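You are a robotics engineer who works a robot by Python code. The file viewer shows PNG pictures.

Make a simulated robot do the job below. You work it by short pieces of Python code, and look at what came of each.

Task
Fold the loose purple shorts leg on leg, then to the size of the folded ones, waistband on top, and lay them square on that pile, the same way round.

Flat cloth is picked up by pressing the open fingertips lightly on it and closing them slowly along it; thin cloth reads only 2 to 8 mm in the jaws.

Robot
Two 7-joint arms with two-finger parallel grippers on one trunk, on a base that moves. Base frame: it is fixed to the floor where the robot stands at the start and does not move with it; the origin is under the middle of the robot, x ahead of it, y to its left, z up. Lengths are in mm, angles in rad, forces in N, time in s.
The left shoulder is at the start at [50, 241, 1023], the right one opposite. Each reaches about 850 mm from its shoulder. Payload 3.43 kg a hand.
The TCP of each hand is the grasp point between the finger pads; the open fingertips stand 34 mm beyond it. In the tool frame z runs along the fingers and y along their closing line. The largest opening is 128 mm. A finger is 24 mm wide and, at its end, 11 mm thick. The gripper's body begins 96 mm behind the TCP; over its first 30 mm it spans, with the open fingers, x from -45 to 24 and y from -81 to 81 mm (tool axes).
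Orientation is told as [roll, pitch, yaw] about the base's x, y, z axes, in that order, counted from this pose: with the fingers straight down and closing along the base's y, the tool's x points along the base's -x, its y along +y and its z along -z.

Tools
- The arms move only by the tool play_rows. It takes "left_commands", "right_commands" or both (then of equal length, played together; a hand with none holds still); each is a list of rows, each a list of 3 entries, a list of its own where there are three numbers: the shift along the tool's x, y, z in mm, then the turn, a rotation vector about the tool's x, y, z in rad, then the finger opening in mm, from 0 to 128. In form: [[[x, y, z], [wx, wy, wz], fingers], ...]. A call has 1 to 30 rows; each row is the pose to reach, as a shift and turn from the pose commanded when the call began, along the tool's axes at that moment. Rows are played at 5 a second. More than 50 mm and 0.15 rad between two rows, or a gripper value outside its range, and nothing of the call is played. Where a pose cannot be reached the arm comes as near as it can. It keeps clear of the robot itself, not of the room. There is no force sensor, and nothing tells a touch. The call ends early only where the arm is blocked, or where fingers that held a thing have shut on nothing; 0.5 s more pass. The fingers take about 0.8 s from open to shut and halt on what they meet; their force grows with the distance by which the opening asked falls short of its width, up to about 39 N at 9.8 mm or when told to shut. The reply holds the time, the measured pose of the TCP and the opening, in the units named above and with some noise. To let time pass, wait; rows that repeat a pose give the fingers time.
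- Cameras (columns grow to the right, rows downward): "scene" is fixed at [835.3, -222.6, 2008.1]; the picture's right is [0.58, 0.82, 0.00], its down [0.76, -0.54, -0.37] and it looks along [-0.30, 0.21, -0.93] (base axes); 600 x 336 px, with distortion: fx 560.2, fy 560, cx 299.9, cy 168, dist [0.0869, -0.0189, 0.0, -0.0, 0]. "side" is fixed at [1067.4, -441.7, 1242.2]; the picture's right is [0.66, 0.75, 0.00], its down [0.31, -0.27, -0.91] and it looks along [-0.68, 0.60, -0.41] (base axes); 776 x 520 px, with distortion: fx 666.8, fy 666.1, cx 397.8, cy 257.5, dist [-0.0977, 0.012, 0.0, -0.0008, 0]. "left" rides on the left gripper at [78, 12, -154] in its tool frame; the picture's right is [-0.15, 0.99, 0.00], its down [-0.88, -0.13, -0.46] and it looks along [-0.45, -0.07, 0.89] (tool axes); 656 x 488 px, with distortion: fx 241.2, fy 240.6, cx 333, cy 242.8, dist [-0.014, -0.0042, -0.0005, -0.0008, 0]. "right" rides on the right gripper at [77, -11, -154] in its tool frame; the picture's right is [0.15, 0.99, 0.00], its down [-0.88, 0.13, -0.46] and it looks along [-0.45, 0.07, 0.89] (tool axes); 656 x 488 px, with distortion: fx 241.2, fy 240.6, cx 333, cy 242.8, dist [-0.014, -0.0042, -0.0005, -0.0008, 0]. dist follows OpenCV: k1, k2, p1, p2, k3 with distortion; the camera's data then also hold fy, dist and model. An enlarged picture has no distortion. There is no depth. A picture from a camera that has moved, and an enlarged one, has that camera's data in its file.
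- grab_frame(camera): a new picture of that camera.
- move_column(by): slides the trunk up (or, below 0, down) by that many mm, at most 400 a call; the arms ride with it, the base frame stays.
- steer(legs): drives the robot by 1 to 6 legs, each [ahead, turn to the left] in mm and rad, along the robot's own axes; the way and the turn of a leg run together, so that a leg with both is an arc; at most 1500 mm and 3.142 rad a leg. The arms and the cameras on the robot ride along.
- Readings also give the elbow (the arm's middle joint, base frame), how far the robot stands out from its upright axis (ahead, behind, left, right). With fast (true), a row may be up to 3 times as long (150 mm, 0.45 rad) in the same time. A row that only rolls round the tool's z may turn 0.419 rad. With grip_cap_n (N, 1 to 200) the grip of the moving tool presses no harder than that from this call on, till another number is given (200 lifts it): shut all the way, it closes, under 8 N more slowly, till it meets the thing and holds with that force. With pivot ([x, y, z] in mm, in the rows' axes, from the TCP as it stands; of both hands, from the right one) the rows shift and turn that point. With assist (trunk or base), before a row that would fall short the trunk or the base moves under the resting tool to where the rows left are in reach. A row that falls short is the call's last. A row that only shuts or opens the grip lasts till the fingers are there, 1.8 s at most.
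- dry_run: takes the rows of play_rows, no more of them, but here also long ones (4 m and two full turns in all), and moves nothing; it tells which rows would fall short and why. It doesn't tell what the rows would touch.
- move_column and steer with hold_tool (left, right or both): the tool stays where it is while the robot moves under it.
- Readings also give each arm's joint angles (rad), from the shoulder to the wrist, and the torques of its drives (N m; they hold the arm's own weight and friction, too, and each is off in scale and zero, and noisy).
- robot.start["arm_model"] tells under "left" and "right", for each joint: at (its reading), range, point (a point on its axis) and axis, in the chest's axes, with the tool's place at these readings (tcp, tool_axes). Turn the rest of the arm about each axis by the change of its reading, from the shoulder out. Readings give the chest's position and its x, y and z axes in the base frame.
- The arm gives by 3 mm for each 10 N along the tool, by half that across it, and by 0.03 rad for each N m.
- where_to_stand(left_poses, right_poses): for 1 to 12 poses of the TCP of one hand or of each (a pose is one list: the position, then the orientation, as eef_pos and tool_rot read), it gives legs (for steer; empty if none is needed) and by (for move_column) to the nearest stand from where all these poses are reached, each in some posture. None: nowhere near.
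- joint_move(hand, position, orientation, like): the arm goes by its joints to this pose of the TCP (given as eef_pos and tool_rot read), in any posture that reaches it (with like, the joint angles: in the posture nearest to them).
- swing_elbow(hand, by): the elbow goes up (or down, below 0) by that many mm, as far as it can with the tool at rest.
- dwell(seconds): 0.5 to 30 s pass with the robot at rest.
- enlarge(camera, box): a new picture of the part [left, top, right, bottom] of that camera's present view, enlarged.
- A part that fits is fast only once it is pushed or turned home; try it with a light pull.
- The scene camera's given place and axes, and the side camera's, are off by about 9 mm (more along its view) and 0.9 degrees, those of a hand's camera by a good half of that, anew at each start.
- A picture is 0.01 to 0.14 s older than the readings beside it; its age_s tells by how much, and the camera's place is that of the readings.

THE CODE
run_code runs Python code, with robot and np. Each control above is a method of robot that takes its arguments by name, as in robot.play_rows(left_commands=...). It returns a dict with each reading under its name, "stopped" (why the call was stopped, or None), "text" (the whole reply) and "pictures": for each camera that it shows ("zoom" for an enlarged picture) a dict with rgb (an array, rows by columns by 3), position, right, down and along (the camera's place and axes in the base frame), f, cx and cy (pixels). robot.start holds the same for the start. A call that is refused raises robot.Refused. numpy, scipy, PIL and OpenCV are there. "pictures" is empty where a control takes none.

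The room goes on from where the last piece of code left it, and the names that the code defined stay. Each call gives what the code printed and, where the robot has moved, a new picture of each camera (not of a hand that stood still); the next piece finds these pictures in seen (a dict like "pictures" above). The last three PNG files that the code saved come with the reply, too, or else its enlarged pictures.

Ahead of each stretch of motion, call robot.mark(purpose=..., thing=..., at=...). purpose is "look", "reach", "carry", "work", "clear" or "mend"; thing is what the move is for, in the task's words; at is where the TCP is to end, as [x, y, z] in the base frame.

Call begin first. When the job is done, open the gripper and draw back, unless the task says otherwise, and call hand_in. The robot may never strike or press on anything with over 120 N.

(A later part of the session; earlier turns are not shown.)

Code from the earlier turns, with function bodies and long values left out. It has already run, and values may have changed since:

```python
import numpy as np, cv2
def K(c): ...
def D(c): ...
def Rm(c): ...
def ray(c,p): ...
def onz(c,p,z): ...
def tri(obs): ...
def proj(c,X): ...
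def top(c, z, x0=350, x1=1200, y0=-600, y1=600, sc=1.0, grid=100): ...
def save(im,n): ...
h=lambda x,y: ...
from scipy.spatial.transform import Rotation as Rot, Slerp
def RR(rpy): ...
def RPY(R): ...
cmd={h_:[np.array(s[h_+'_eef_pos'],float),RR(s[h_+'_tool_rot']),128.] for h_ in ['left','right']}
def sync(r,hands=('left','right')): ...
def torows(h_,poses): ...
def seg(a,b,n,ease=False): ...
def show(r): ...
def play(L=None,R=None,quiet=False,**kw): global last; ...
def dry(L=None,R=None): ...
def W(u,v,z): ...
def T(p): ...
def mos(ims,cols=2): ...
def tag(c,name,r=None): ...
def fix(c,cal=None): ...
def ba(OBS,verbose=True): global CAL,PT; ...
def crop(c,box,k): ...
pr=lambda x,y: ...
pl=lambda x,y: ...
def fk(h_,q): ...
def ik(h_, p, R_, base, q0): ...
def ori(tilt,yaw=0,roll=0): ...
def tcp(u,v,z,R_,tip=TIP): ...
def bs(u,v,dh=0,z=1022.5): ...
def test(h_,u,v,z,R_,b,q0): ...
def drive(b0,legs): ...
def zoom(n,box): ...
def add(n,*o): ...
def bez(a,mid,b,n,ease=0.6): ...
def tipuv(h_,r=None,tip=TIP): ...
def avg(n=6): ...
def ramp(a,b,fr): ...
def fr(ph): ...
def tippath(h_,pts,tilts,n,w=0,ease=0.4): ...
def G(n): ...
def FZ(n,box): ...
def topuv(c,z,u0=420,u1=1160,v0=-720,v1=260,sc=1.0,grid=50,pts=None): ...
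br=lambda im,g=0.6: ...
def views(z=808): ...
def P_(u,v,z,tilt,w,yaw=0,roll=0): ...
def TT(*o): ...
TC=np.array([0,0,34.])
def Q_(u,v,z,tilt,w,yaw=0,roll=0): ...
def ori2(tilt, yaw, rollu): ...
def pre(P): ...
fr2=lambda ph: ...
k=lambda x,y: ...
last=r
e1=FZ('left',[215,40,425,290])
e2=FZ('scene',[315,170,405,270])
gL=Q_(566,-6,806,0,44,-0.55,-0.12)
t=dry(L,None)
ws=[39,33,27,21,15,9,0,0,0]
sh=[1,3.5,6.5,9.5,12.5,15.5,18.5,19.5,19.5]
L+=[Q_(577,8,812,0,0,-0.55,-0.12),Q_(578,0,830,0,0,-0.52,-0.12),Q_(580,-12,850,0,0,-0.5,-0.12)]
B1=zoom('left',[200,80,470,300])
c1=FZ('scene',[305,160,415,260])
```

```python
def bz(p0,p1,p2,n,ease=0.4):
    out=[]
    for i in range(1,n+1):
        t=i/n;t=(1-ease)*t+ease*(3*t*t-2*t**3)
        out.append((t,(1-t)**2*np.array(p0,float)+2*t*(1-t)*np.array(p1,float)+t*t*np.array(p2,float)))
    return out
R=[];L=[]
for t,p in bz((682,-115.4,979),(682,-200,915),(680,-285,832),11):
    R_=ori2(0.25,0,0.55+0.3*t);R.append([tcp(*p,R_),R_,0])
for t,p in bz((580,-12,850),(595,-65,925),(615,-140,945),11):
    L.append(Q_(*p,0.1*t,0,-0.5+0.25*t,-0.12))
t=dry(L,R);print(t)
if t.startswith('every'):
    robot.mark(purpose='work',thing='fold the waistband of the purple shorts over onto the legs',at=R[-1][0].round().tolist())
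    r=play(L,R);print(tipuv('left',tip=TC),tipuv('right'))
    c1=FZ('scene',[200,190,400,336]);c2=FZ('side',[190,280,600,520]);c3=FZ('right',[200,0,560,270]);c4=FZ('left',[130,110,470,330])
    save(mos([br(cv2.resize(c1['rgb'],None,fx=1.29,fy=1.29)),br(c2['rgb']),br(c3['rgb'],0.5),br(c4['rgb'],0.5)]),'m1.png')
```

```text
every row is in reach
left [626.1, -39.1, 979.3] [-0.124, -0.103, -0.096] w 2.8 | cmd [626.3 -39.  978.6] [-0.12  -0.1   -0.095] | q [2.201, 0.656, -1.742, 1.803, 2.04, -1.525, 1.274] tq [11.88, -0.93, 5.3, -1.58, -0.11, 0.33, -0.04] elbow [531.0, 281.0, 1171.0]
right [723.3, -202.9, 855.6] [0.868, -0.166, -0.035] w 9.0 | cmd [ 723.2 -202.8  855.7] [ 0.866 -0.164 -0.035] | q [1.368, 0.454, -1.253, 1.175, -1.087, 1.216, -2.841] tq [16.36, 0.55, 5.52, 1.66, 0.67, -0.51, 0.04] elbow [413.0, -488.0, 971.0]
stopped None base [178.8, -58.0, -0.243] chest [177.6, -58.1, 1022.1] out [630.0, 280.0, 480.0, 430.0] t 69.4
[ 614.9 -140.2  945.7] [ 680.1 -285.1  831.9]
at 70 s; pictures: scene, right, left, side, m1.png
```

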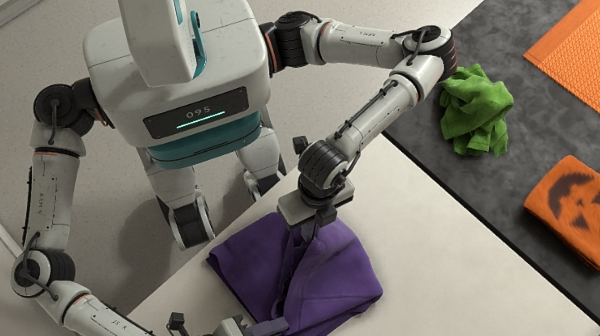

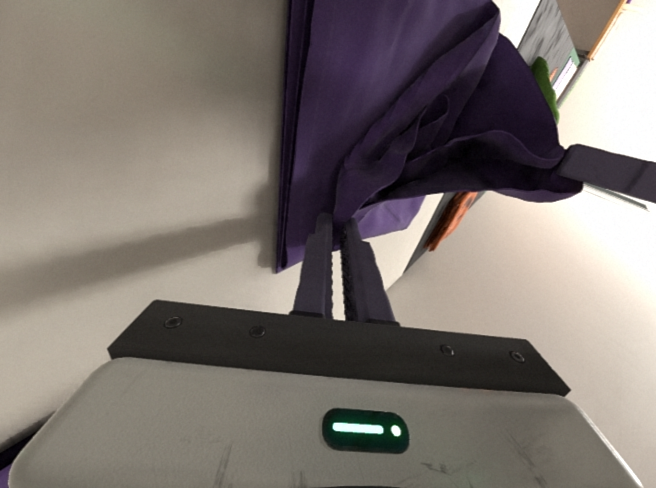

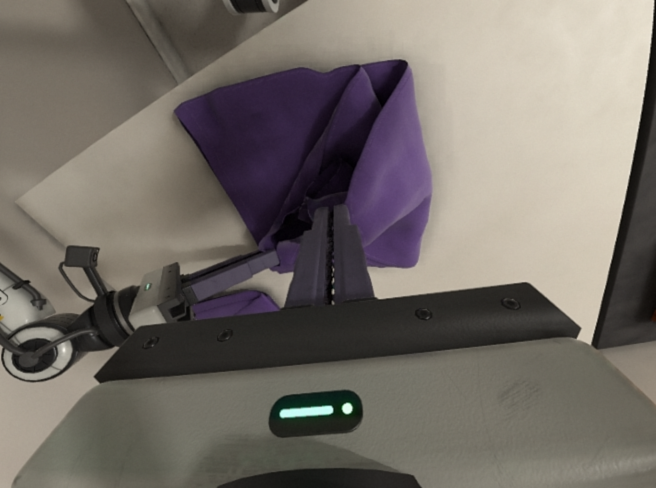

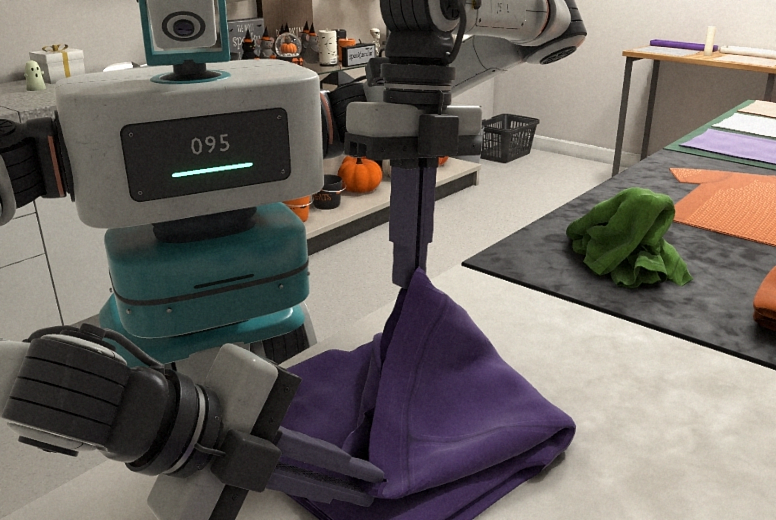

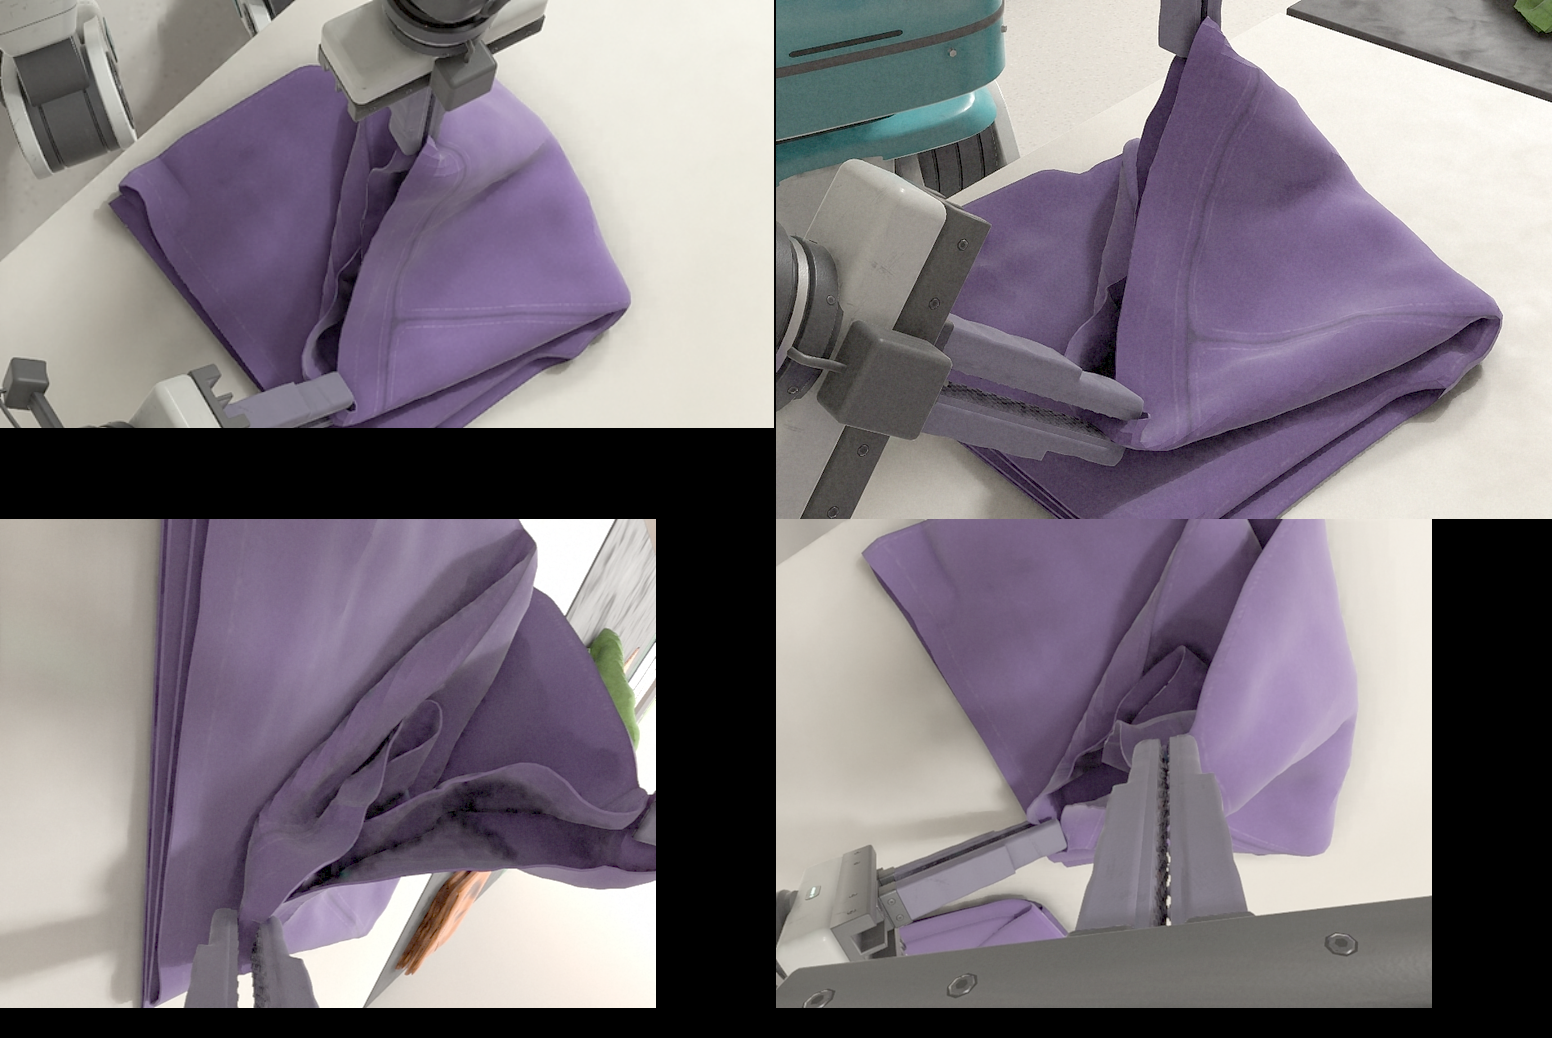

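```python
g1=FZ('right',[320,10,530,230]);g2=FZ('left',[250,50,410,270]);g3=FZ('scene',[255,220,325,330])
up=lambda c,k=2,g=0.45:br(cv2.resize(c['rgb'],None,fx=k,fy=k,interpolation=cv2.INTER_CUBIC),g)
save(up(g1),'z1.png');save(up(g2),'z2.png');save(up(g3,2,0.5),'z3.png')
```

```text
at 70 s; pictures: z1.png, z2.png, z3.png
```

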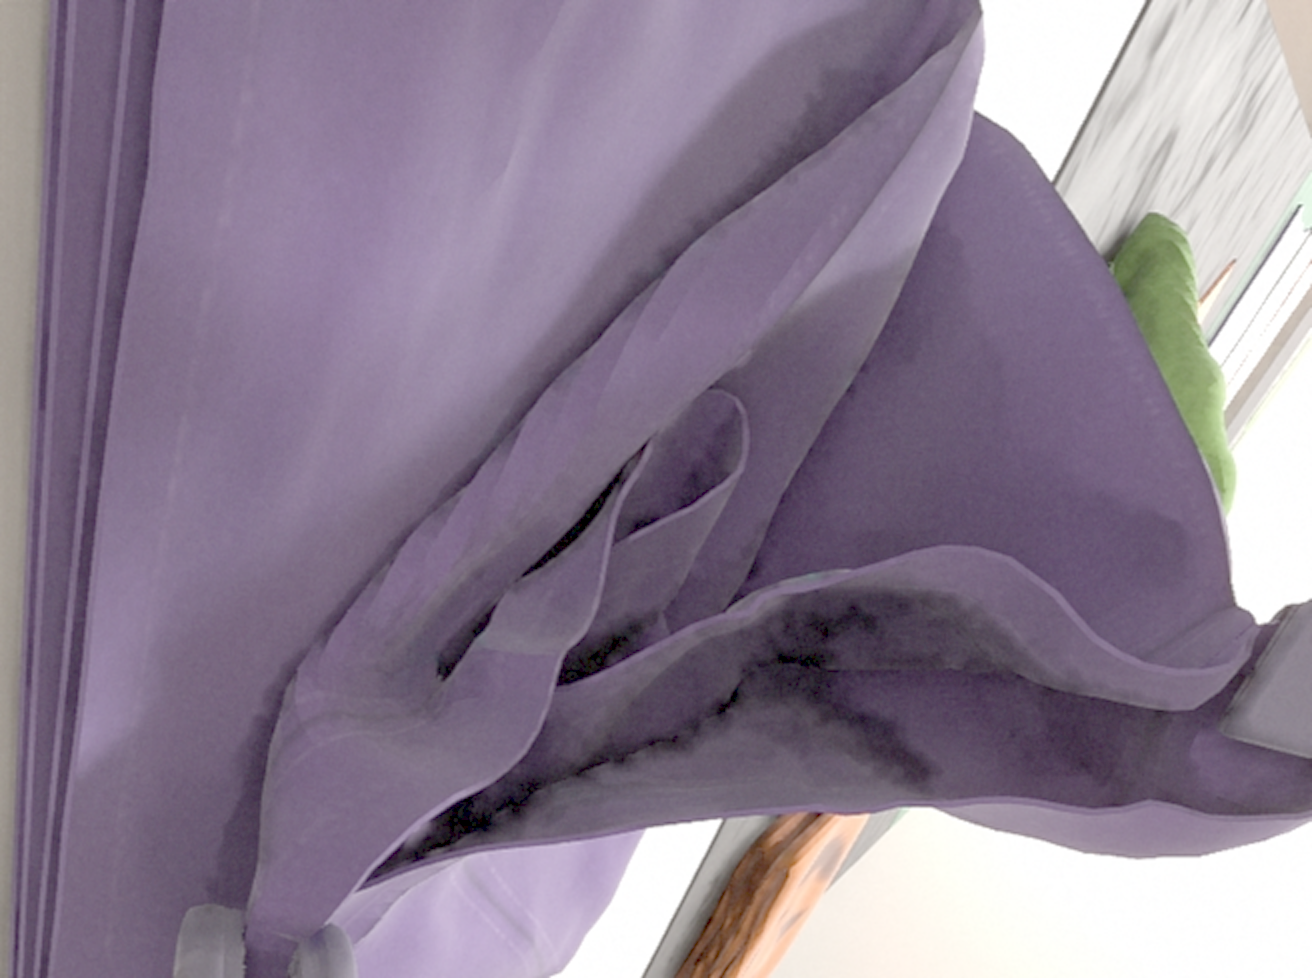

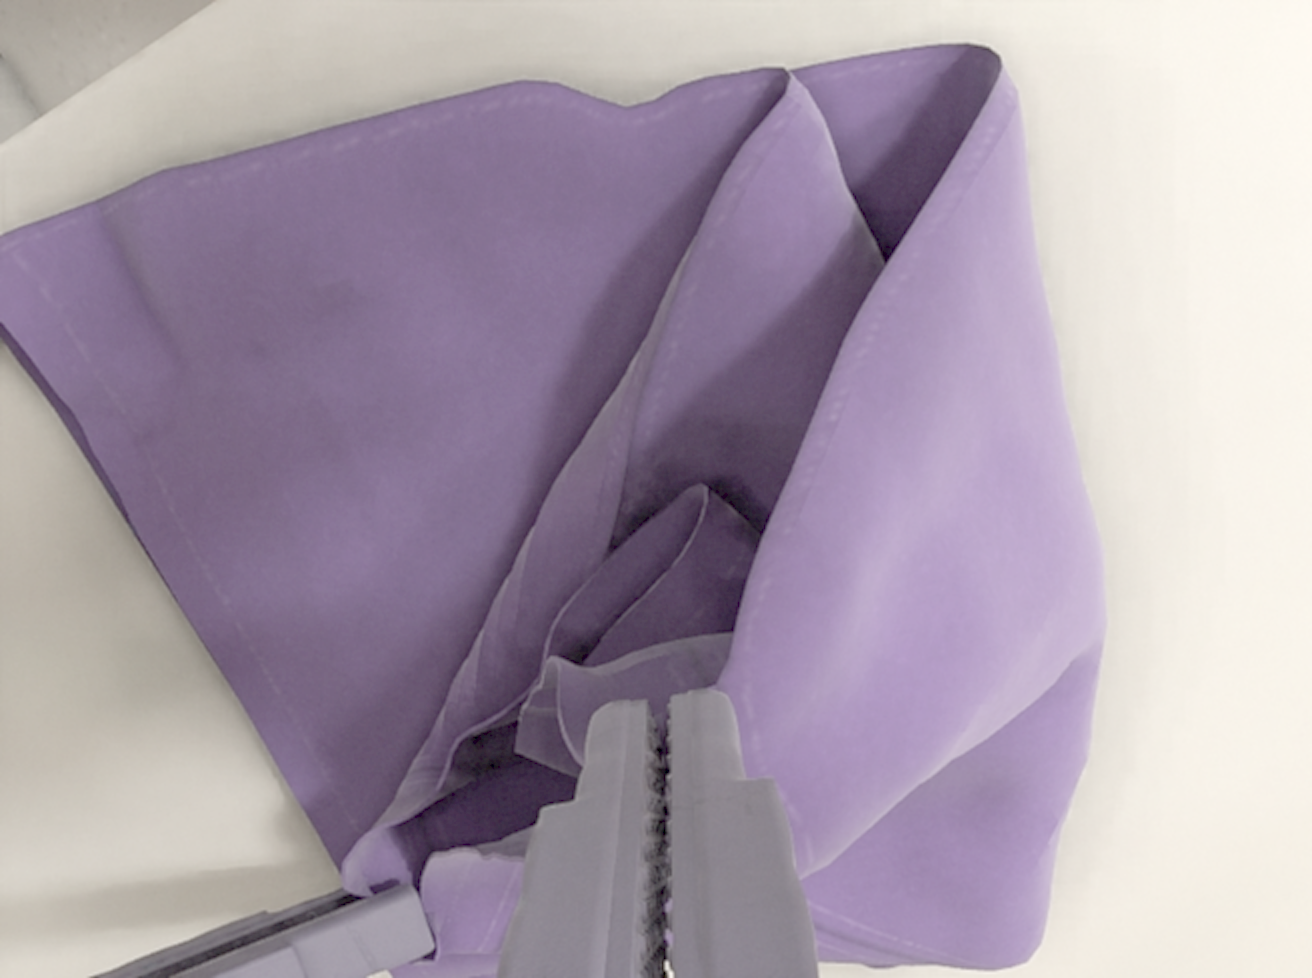

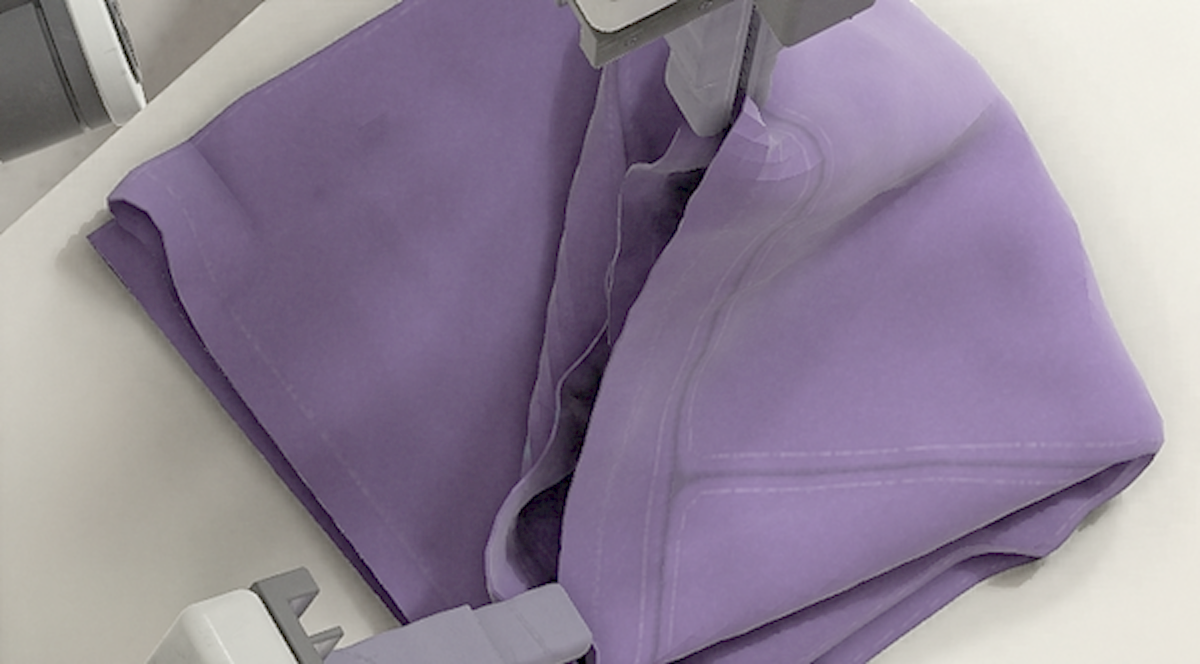

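```python
def epi(ca,pa,cb_,zs):
    return [(z,T(onz(ca,pa,z)).round(0),(proj(cb_,onz(ca,pa,z))[0]*2).round(0)) for z in zs]
print('junction',TT((g3,h(678,478)),(c2,(1192-776,343))))
print('kink',TT((g3,h(1160,445)),(c2,(1500-776,320))))
print('loop',TT((g1,h(735,398)),(g2,h(705,487))))
print('F fold near',TT((g1,h(978,15)),(g2,h(785,72))))
print('N fold near',TT((g1,h(985,115)),(g2,h(1000,55))))
print('hem corner',TT((g3,h(88,236)),(c4,(864-776,552-519))))
for z in epi(g1,h(560,650),g3,[815,825,835,845,855]): print(z,(proj(g2,W(*z[1]))[0]*2).round(0))
print();
for z in epi(g1,h(440,680),g3,[815,825,835,845]): print(z,(proj(g2,W(*z[1]))[0]*2).round(0))
print('N front bump',TT((g1,h(950,548)),(g3,h(628,172))),TT((g1,h(950,548)),(g2,h(555,658))))
g4=FZ('side',[330,330,420,500]);save(up(g4,2,0.45),'z1.png')
```

```text
junction (array([ 680.1, -217.4,  831.3]), [0.3, 0.3])
kink (array([785.5, -87.8, 819.3]), [0.7, 0.7])
loop (array([ 596. , -132. ,  827.4]), [0.3, 0.3])
F fold near (array([521.3, -80.3, 827.8]), [3.1, 3.1])
N fold near (array([535.4, -36.4, 826.4]), [1.1, 1.1])
hem corner (array([ 468.6, -308. ,  803.3]), [2.1, 2.1])
(815, array([ 658., -151.,  815.]), array([769., 304.])) [727. 684.]
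(825, array([ 649., -174.,  825.]), array([706., 328.])) [646. 697.]
(835, array([ 641., -197.,  835.]), array([642., 352.])) [564. 713.]
(845, array([ 633., -220.,  845.]), array([577., 376.])) [479. 729.]
(855, array([ 625., -243.,  855.]), array([510., 401.])) [392. 747.]

(815, array([ 654., -210.,  815.]), array([640., 413.])) [558. 731.]
(825, array([ 646., -228.,  825.]), array([586., 428.])) [493. 742.]
(835, array([ 638., -246.,  835.]), array([532., 444.])) [425. 753.]
(845, array([ 631., -264.,  845.]), array([476., 460.])) [357. 768.]
N front bump (array([ 604. , -166.9,  891.5]), [2.0, 2.0]) (array([ 605.4, -169.9,  891.5]), [0.1, 0.1])
at 70 s; pictures: z1.png
```

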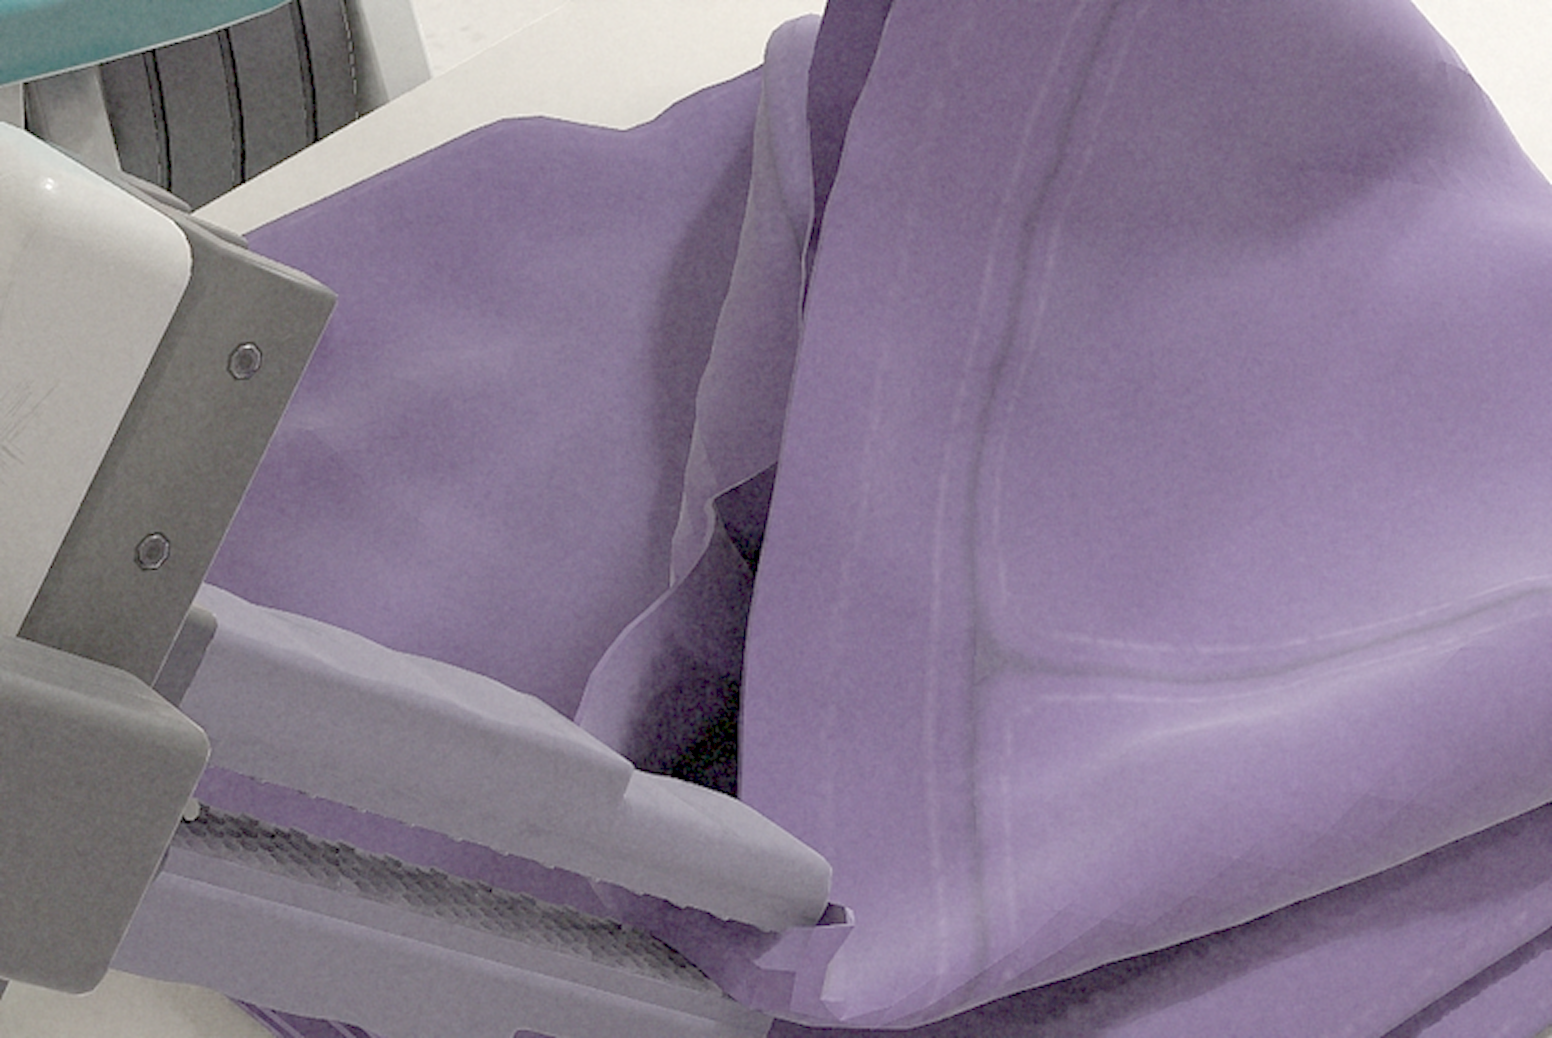

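```python
R_=cmd['right'][1];p0=np.array([680,-285,832.])
def PR(p,R_,w): return [tcp(*p,R_),R_,w]
ax=T(R_[:,2])
R=[PR(p0+[0,0,2],R_,18),PR(p0+[0,-2,4],R_,26),PR(p0-12*ax+[0,0,4],R_,30),PR(p0-32*ax+[-8,0,4],ori2(0.25,0,0.82),34),PR(p0-48*ax+[-20,0,6],ori2(0.25,0,0.78),38),PR(p0-55*ax+[-30,0,8],ori2(0.25,0,0.75),40),PR(p0-57*ax+[-35,0,8],ori2(0.25,0,0.72),40)]
L=[Q_(*p,0.1,0,-0.25,-0.12) for p in [(615,-140,945),(615,-140,945),(617,-137,947),(624,-124,954),(635,-103,964),(644,-86,972),(648,-78,975)]]
t=dry(L,R);print(t)
if t.startswith('every'):
    robot.mark(purpose='mend',thing='lagging waistband corner of the upper half of the purple shorts',at=tcp(631,-226,840,ori2(0.25,0,0.7)).round().tolist())
    r=play(L,R);print(tipuv('left',tip=TC),tipuv('right'))
    c1=FZ('scene',[235,210,375,336]);c2=FZ('side',[270,280,540,520]);c3=FZ('right',[240,40,500,260]);c4=FZ('left',[210,80,440,310])
    save(mos([br(cv2.resize(c1['rgb'],None,fx=1.29,fy=1.29)),br(c2['rgb']),br(c3['rgb'],0.5),br(c4['rgb'],0.5)]),'m1.png')
```

```text
every row is in reach
left [649.7, 26.8, 1008.6] [-0.117, -0.098, -0.098] w 2.8 | cmd [ 649.3   27.3 1008.6] [-0.12  -0.1   -0.095] | q [2.25, 0.801, -1.749, 1.749, 2.056, -1.648, 1.103] tq [11.72, -3.04, 5.15, -1.51, -0.05, 0.22, -0.04] elbow [511.0, 322.0, 1165.0]
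right [680.2, -248.2, 903.2] [0.738, -0.185, -0.012] w 40.6 | cmd [ 680.6 -248.1  903.4] [ 0.736 -0.187 -0.012] | q [1.489, 0.632, -1.274, 1.401, -1.11, 1.297, -2.712] tq [14.17, 0.11, 6.28, 0.47, 0.77, -0.53, -0.03] elbow [380.0, -530.0, 1008.0]
stopped None base [178.8, -58.0, -0.245] chest [177.6, -58.2, 1023.2] out [590.0, 280.0, 520.0, 480.0] t 71.5
[648.3 -78.5 975. ] [ 630.5 -326.5  876.3]
at 72 s; pictures: scene, right, left, side, m1.png
```

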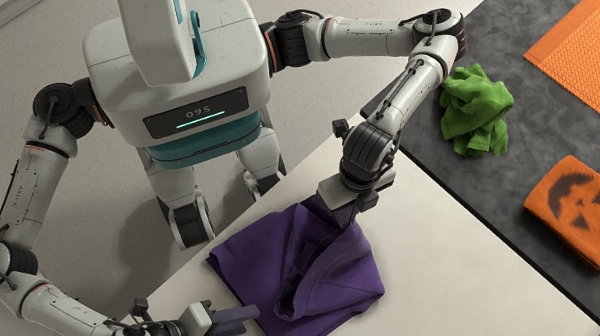

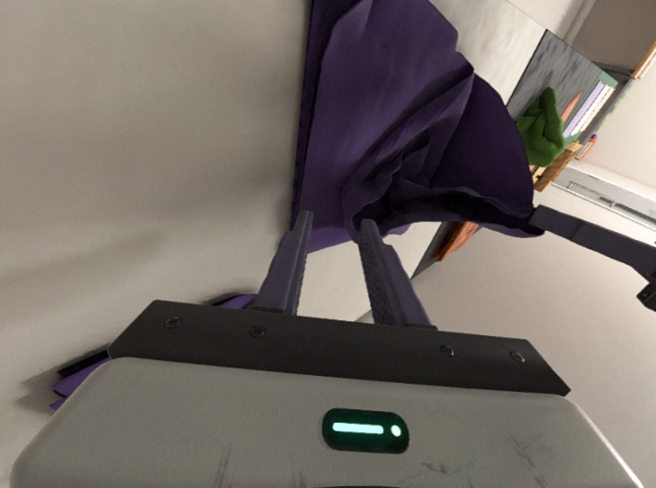

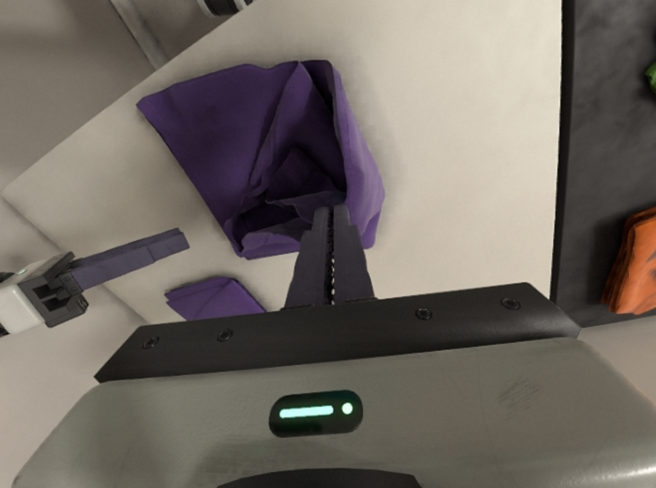

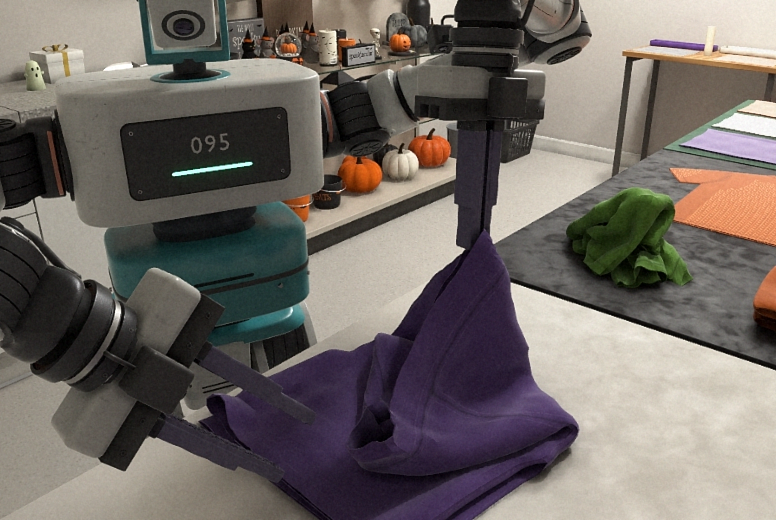

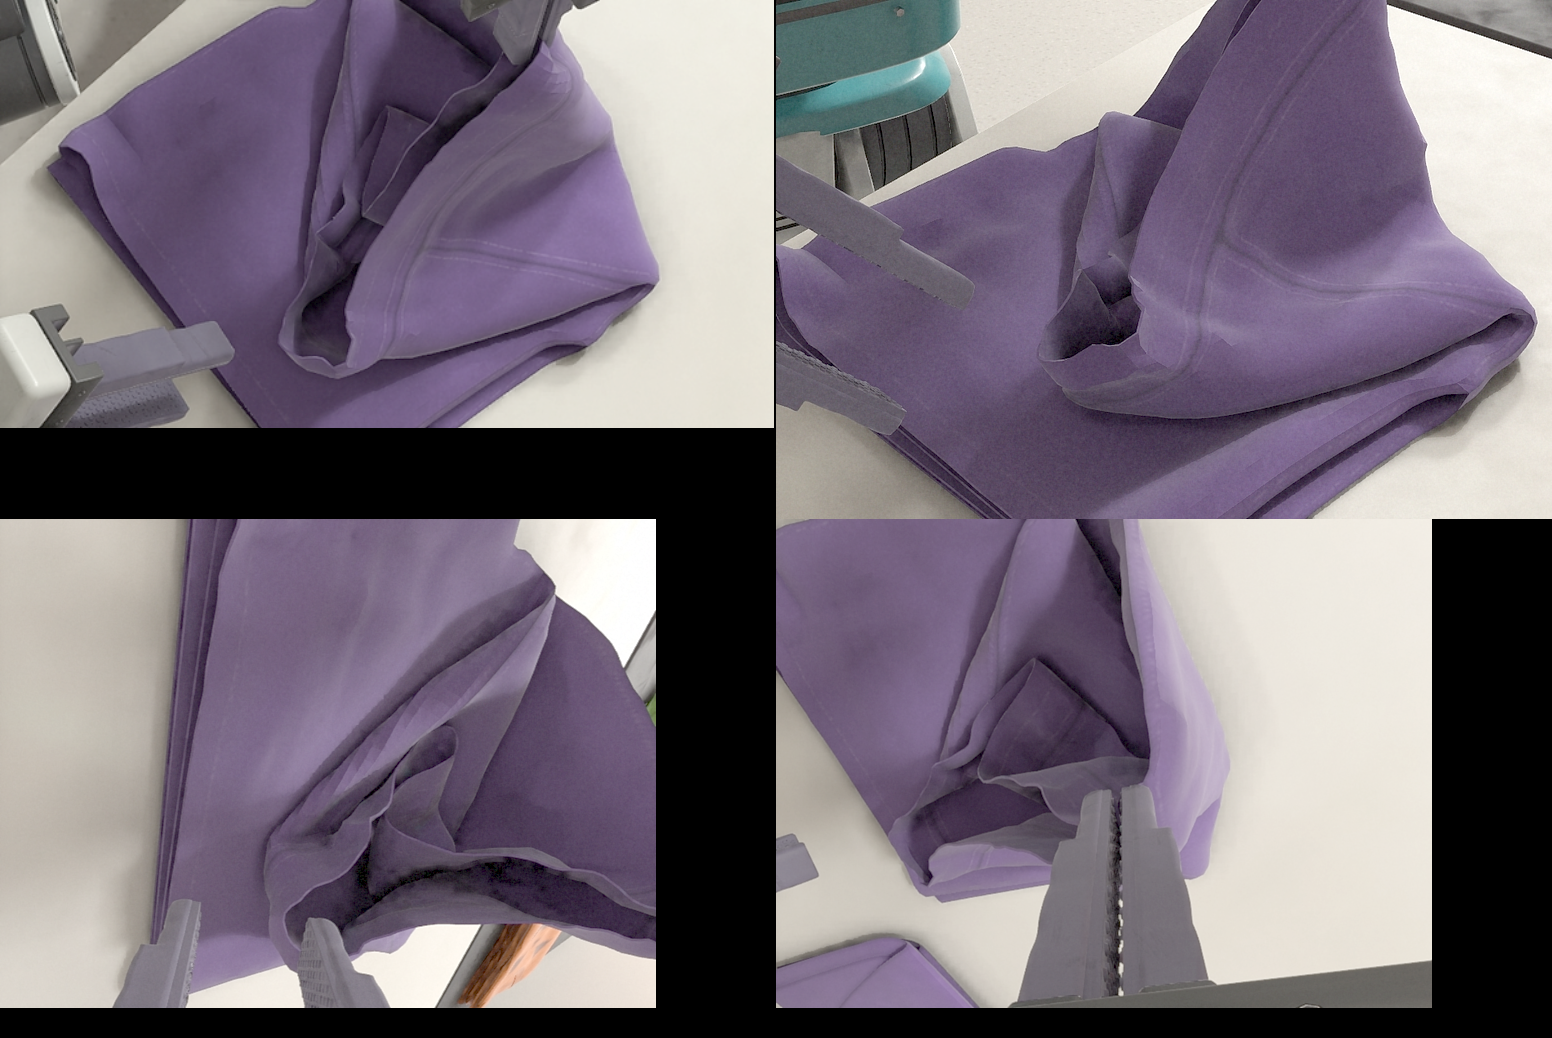

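```python
g1=FZ('right',[330,110,440,225]);g2=FZ('left',[215,140,335,265]);g3=FZ('scene',[268,238,328,322]);g4=FZ('side',[340,335,440,480])
def ctr(im,lo=2,hi=99.0):
    g=im.astype(float);m=g.mean(2)<120;a,b=np.percentile(g[m],[lo,hi]);return (255*np.clip((g-a*0.6)/(b-a*0.6),0,1)**0.75).astype(np.uint8)
rs=lambda c,k:cv2.resize(ctr(c['rgb']),None,fx=k,fy=k,interpolation=cv2.INTER_CUBIC)
save(mos([rs(g1,1.25),rs(g2,1.25)]),'z1.png');save(rs(g3,2),'z2.png');save(rs(g4,1.5),'z3.png')
```

```text
at 72 s; pictures: z1.png, z2.png, z3.png
```

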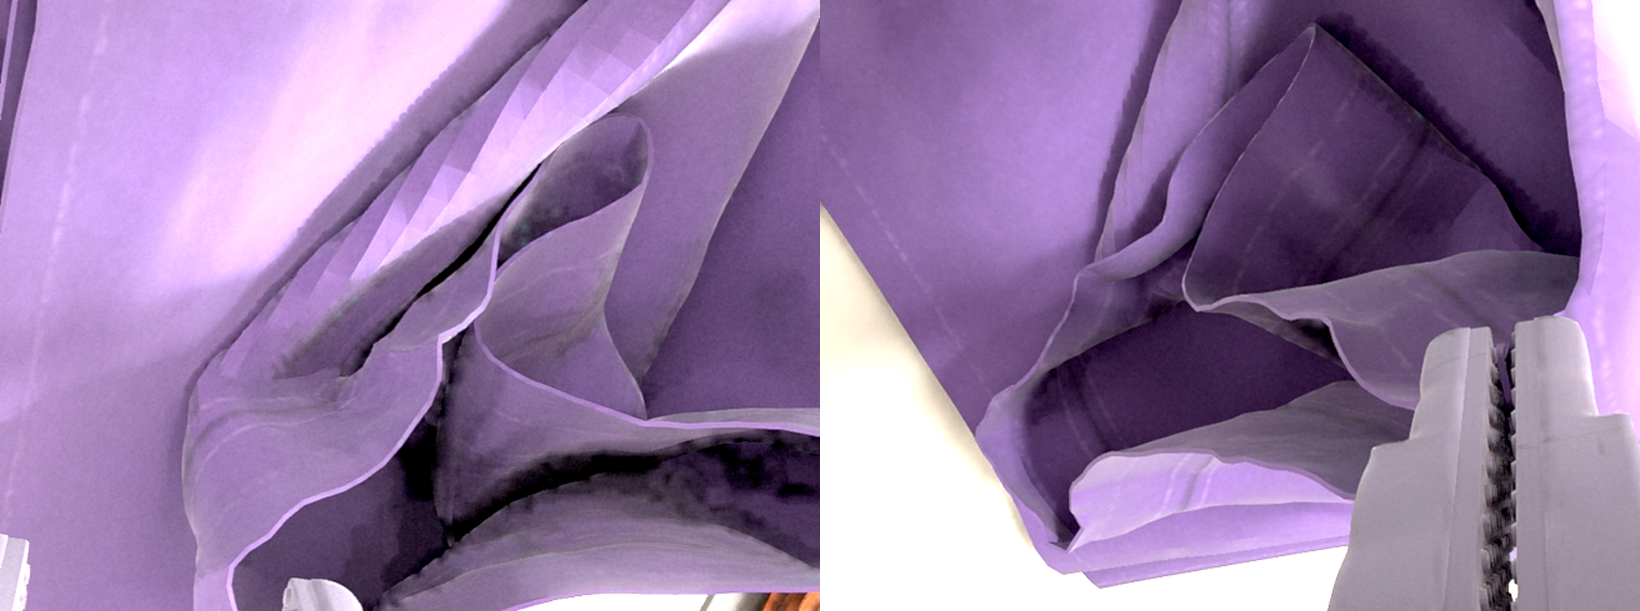

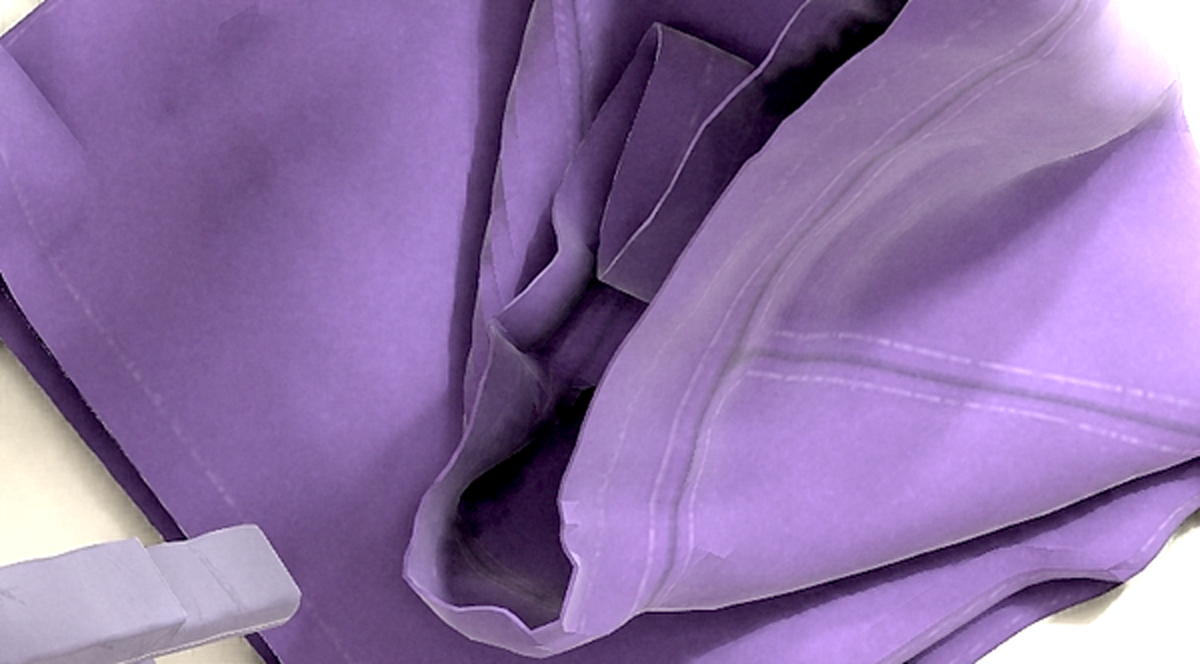

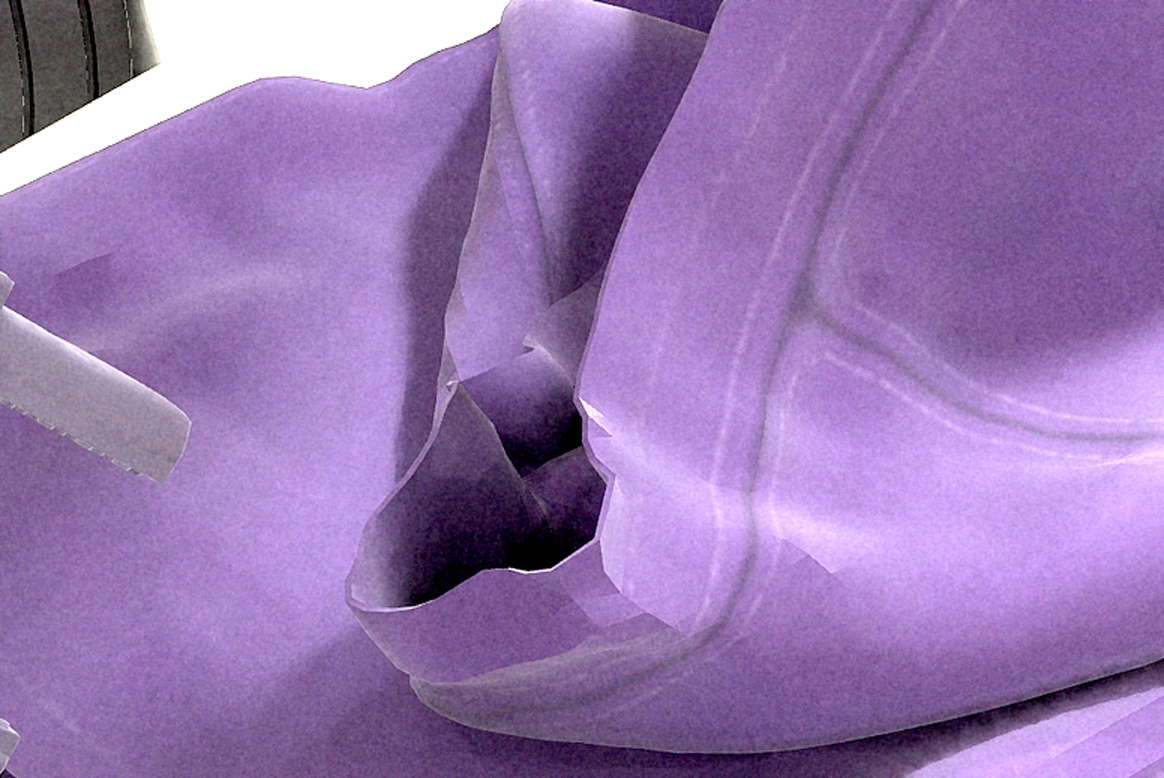

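```python
a=lambda x,y,k:((x+0.5)/k-0.5,(y+0.5)/k-0.5)
print('Fc',TT((g3,a(493,322,2)),(g4,a(455,382,1.5)),(g1,a(440,341,1.25)),(g2,a(1082-820,270,1.25))))
print('seam foot',TT((g3,a(545,385,2)),(g4,a(545,515,1.5))),TT((g1,a(345,378,1.25)),(g4,a(545,515,1.5))))
print('front bump',TT((g3,a(557,255,2)),(g4,a(527,347,1.5)),(g1,a(488,295,1.25)),(g2,a(1163-820,222,1.25))))
print('back pt',TT((g3,a(463,440,2)),(g4,a(430,440,1.5)),(g2,a(1040-820,362,1.25))))
print('back tip',TT((g3,a(405,575,2)),(g4,a(349,600,1.5))))
print('loop',TT((g3,a(657,26,2)),(g2,a(1313-820,27,1.25))))
print('front V',TT((g3,a(600,278,2)),(g2,a(1190-820,303,1.25))))
print('old grip',TT((g3,a(563,515,2)),(g4,a(583,402,1.5))))
print('junction',TT((g3,a(750,352,2)),(g4,a(808,308,1.5))))
```

```text
Fc (array([ 626.1, -218.2,  846.7]), [0.3, 0.7, 0.4, 0.2])
seam foot (array([ 644.7, -216.5,  824.6]), [0.5, 0.5]) (array([ 645.9, -217.3,  825.3]), [0.4, 0.4])
front bump (array([ 623.4, -192.8,  838.4]), [0.2, 2.2, 0.8, 1.7])
back pt (array([ 643.7, -243.6,  856.1]), [1.5, 1.3, 1.6])
back tip (array([ 657.9, -278.8,  853.7]), [0.5, 0.5])
loop (array([ 595.1, -128.3,  824.7]), [0.1, 0.1])
front V (array([ 641.3, -189.4,  856.5]), [3.5, 3.5])
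old grip (array([ 677.5, -242.3,  881.7]), [0.5, 0.5])
junction (array([ 677.9, -178.7,  864.7]), [1.9, 1.9])
at 72 s; pictures: none, as the robot has not moved
```

```python
def frame(d,y):
    d=np.array(d,float);d/=np.linalg.norm(d);y=np.array(y,float);y-=d*(y@d);y/=np.linalg.norm(y);x=np.cross(y,d)
    return np.stack([W(*x),W(*y),W(*d)],1)
def PC(p,R_,w): return [tcp(*p,R_,TC),R_,w]
RF=frame((0.45,0.22,-0.865),(0.92,0.38,0));RF2=frame((0.15,0.82,-0.55),(1,0,0))
dF=T(RF[:,2]);gp=np.array([639,-217,831.])
pre_=PC(gp-48*dF,RF,28)
R=bez(cmd['right'],(cmd['right'][0]+pre_[0])/2+W(-12,0,14),pre_,11,0.3)+[PC(gp-30*dF,RF,28),PC(gp-12*dF,RF,28),PC(gp,RF,28)]
print(max(np.linalg.norm(Rot.from_matrix(R[i][1].T@R[i+1][1]).as_rotvec()) for i in range(len(R)-1)))
t=dry(None,R);print(t);print(dry(None,R+[PC((594,-330,822),RF2,0)]))
b=bs(166.5,-85,-0.4);q,e,el=ik('right',*PC(gp,RF,0)[:2],b,np.array(last['right_joint angles']));print(q.round(2),e,T(el))
q,e,el=ik('right',*PC((594,-330,822),RF2,0)[:2],b,q);print(q.round(2),e,T(el))
if t.startswith('every'):
    r=play(None,R);print(tipuv('right',tip=TC))
    g1=FZ('right',[250,130,430,290]);g2=FZ('left',[215,140,335,265]);g3=FZ('scene',[268,238,328,322]);g4=FZ('side',[340,335,440,480])
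    save(mos([rs(g1,1.1),rs(g2,1.1),rs(g3,1.2),rs(g4,1)]),'m1.png')
```

```text
0.11167798889274962
every row is in reach
every row is in reach
[ 1.48  0.35 -1.33  1.83 -1.9   1.36 -0.89] 0.08029397511083174 [ 358.31532031 -522.91742028  998.89687846]
[ 1.04  0.65 -0.87  1.4  -1.13  1.45 -1.28] 0.03148398871220433 [ 261.22286187 -576.10964496  904.40459277]
left [649.6, 26.7, 1008.5] [-0.117, -0.099, -0.098] w 2.8 | cmd [ 649.3   27.3 1008.6] [-0.12  -0.1   -0.095] | q [2.251, 0.799, -1.747, 1.749, 2.056, -1.648, 1.103] tq [11.4, -2.22, 5.29, -1.69, 0.01, 0.23, -0.11] elbow [511.0, 322.0, 1165.0]
right [650.8, -124.9, 860.4] [0.525, 0.037, -1.026] w 29.7 | cmd [ 650.9 -125.5  860.4] [ 0.524  0.036 -1.024] | q [1.721, 0.372, -1.606, 1.831, -1.751, 1.129, -0.819] tq [13.26, 1.26, 6.3, -0.52, -0.32, -0.58, -0.02] elbow [429.0, -466.0, 1067.0]
stopped None base [178.8, -58.0, -0.245] chest [177.6, -58.1, 1022.8] out [510.0, 280.0, 520.0, 390.0] t 75.0
[ 639.1 -216.4  831. ]
at 75 s; pictures: scene, right, side, m1.png
```

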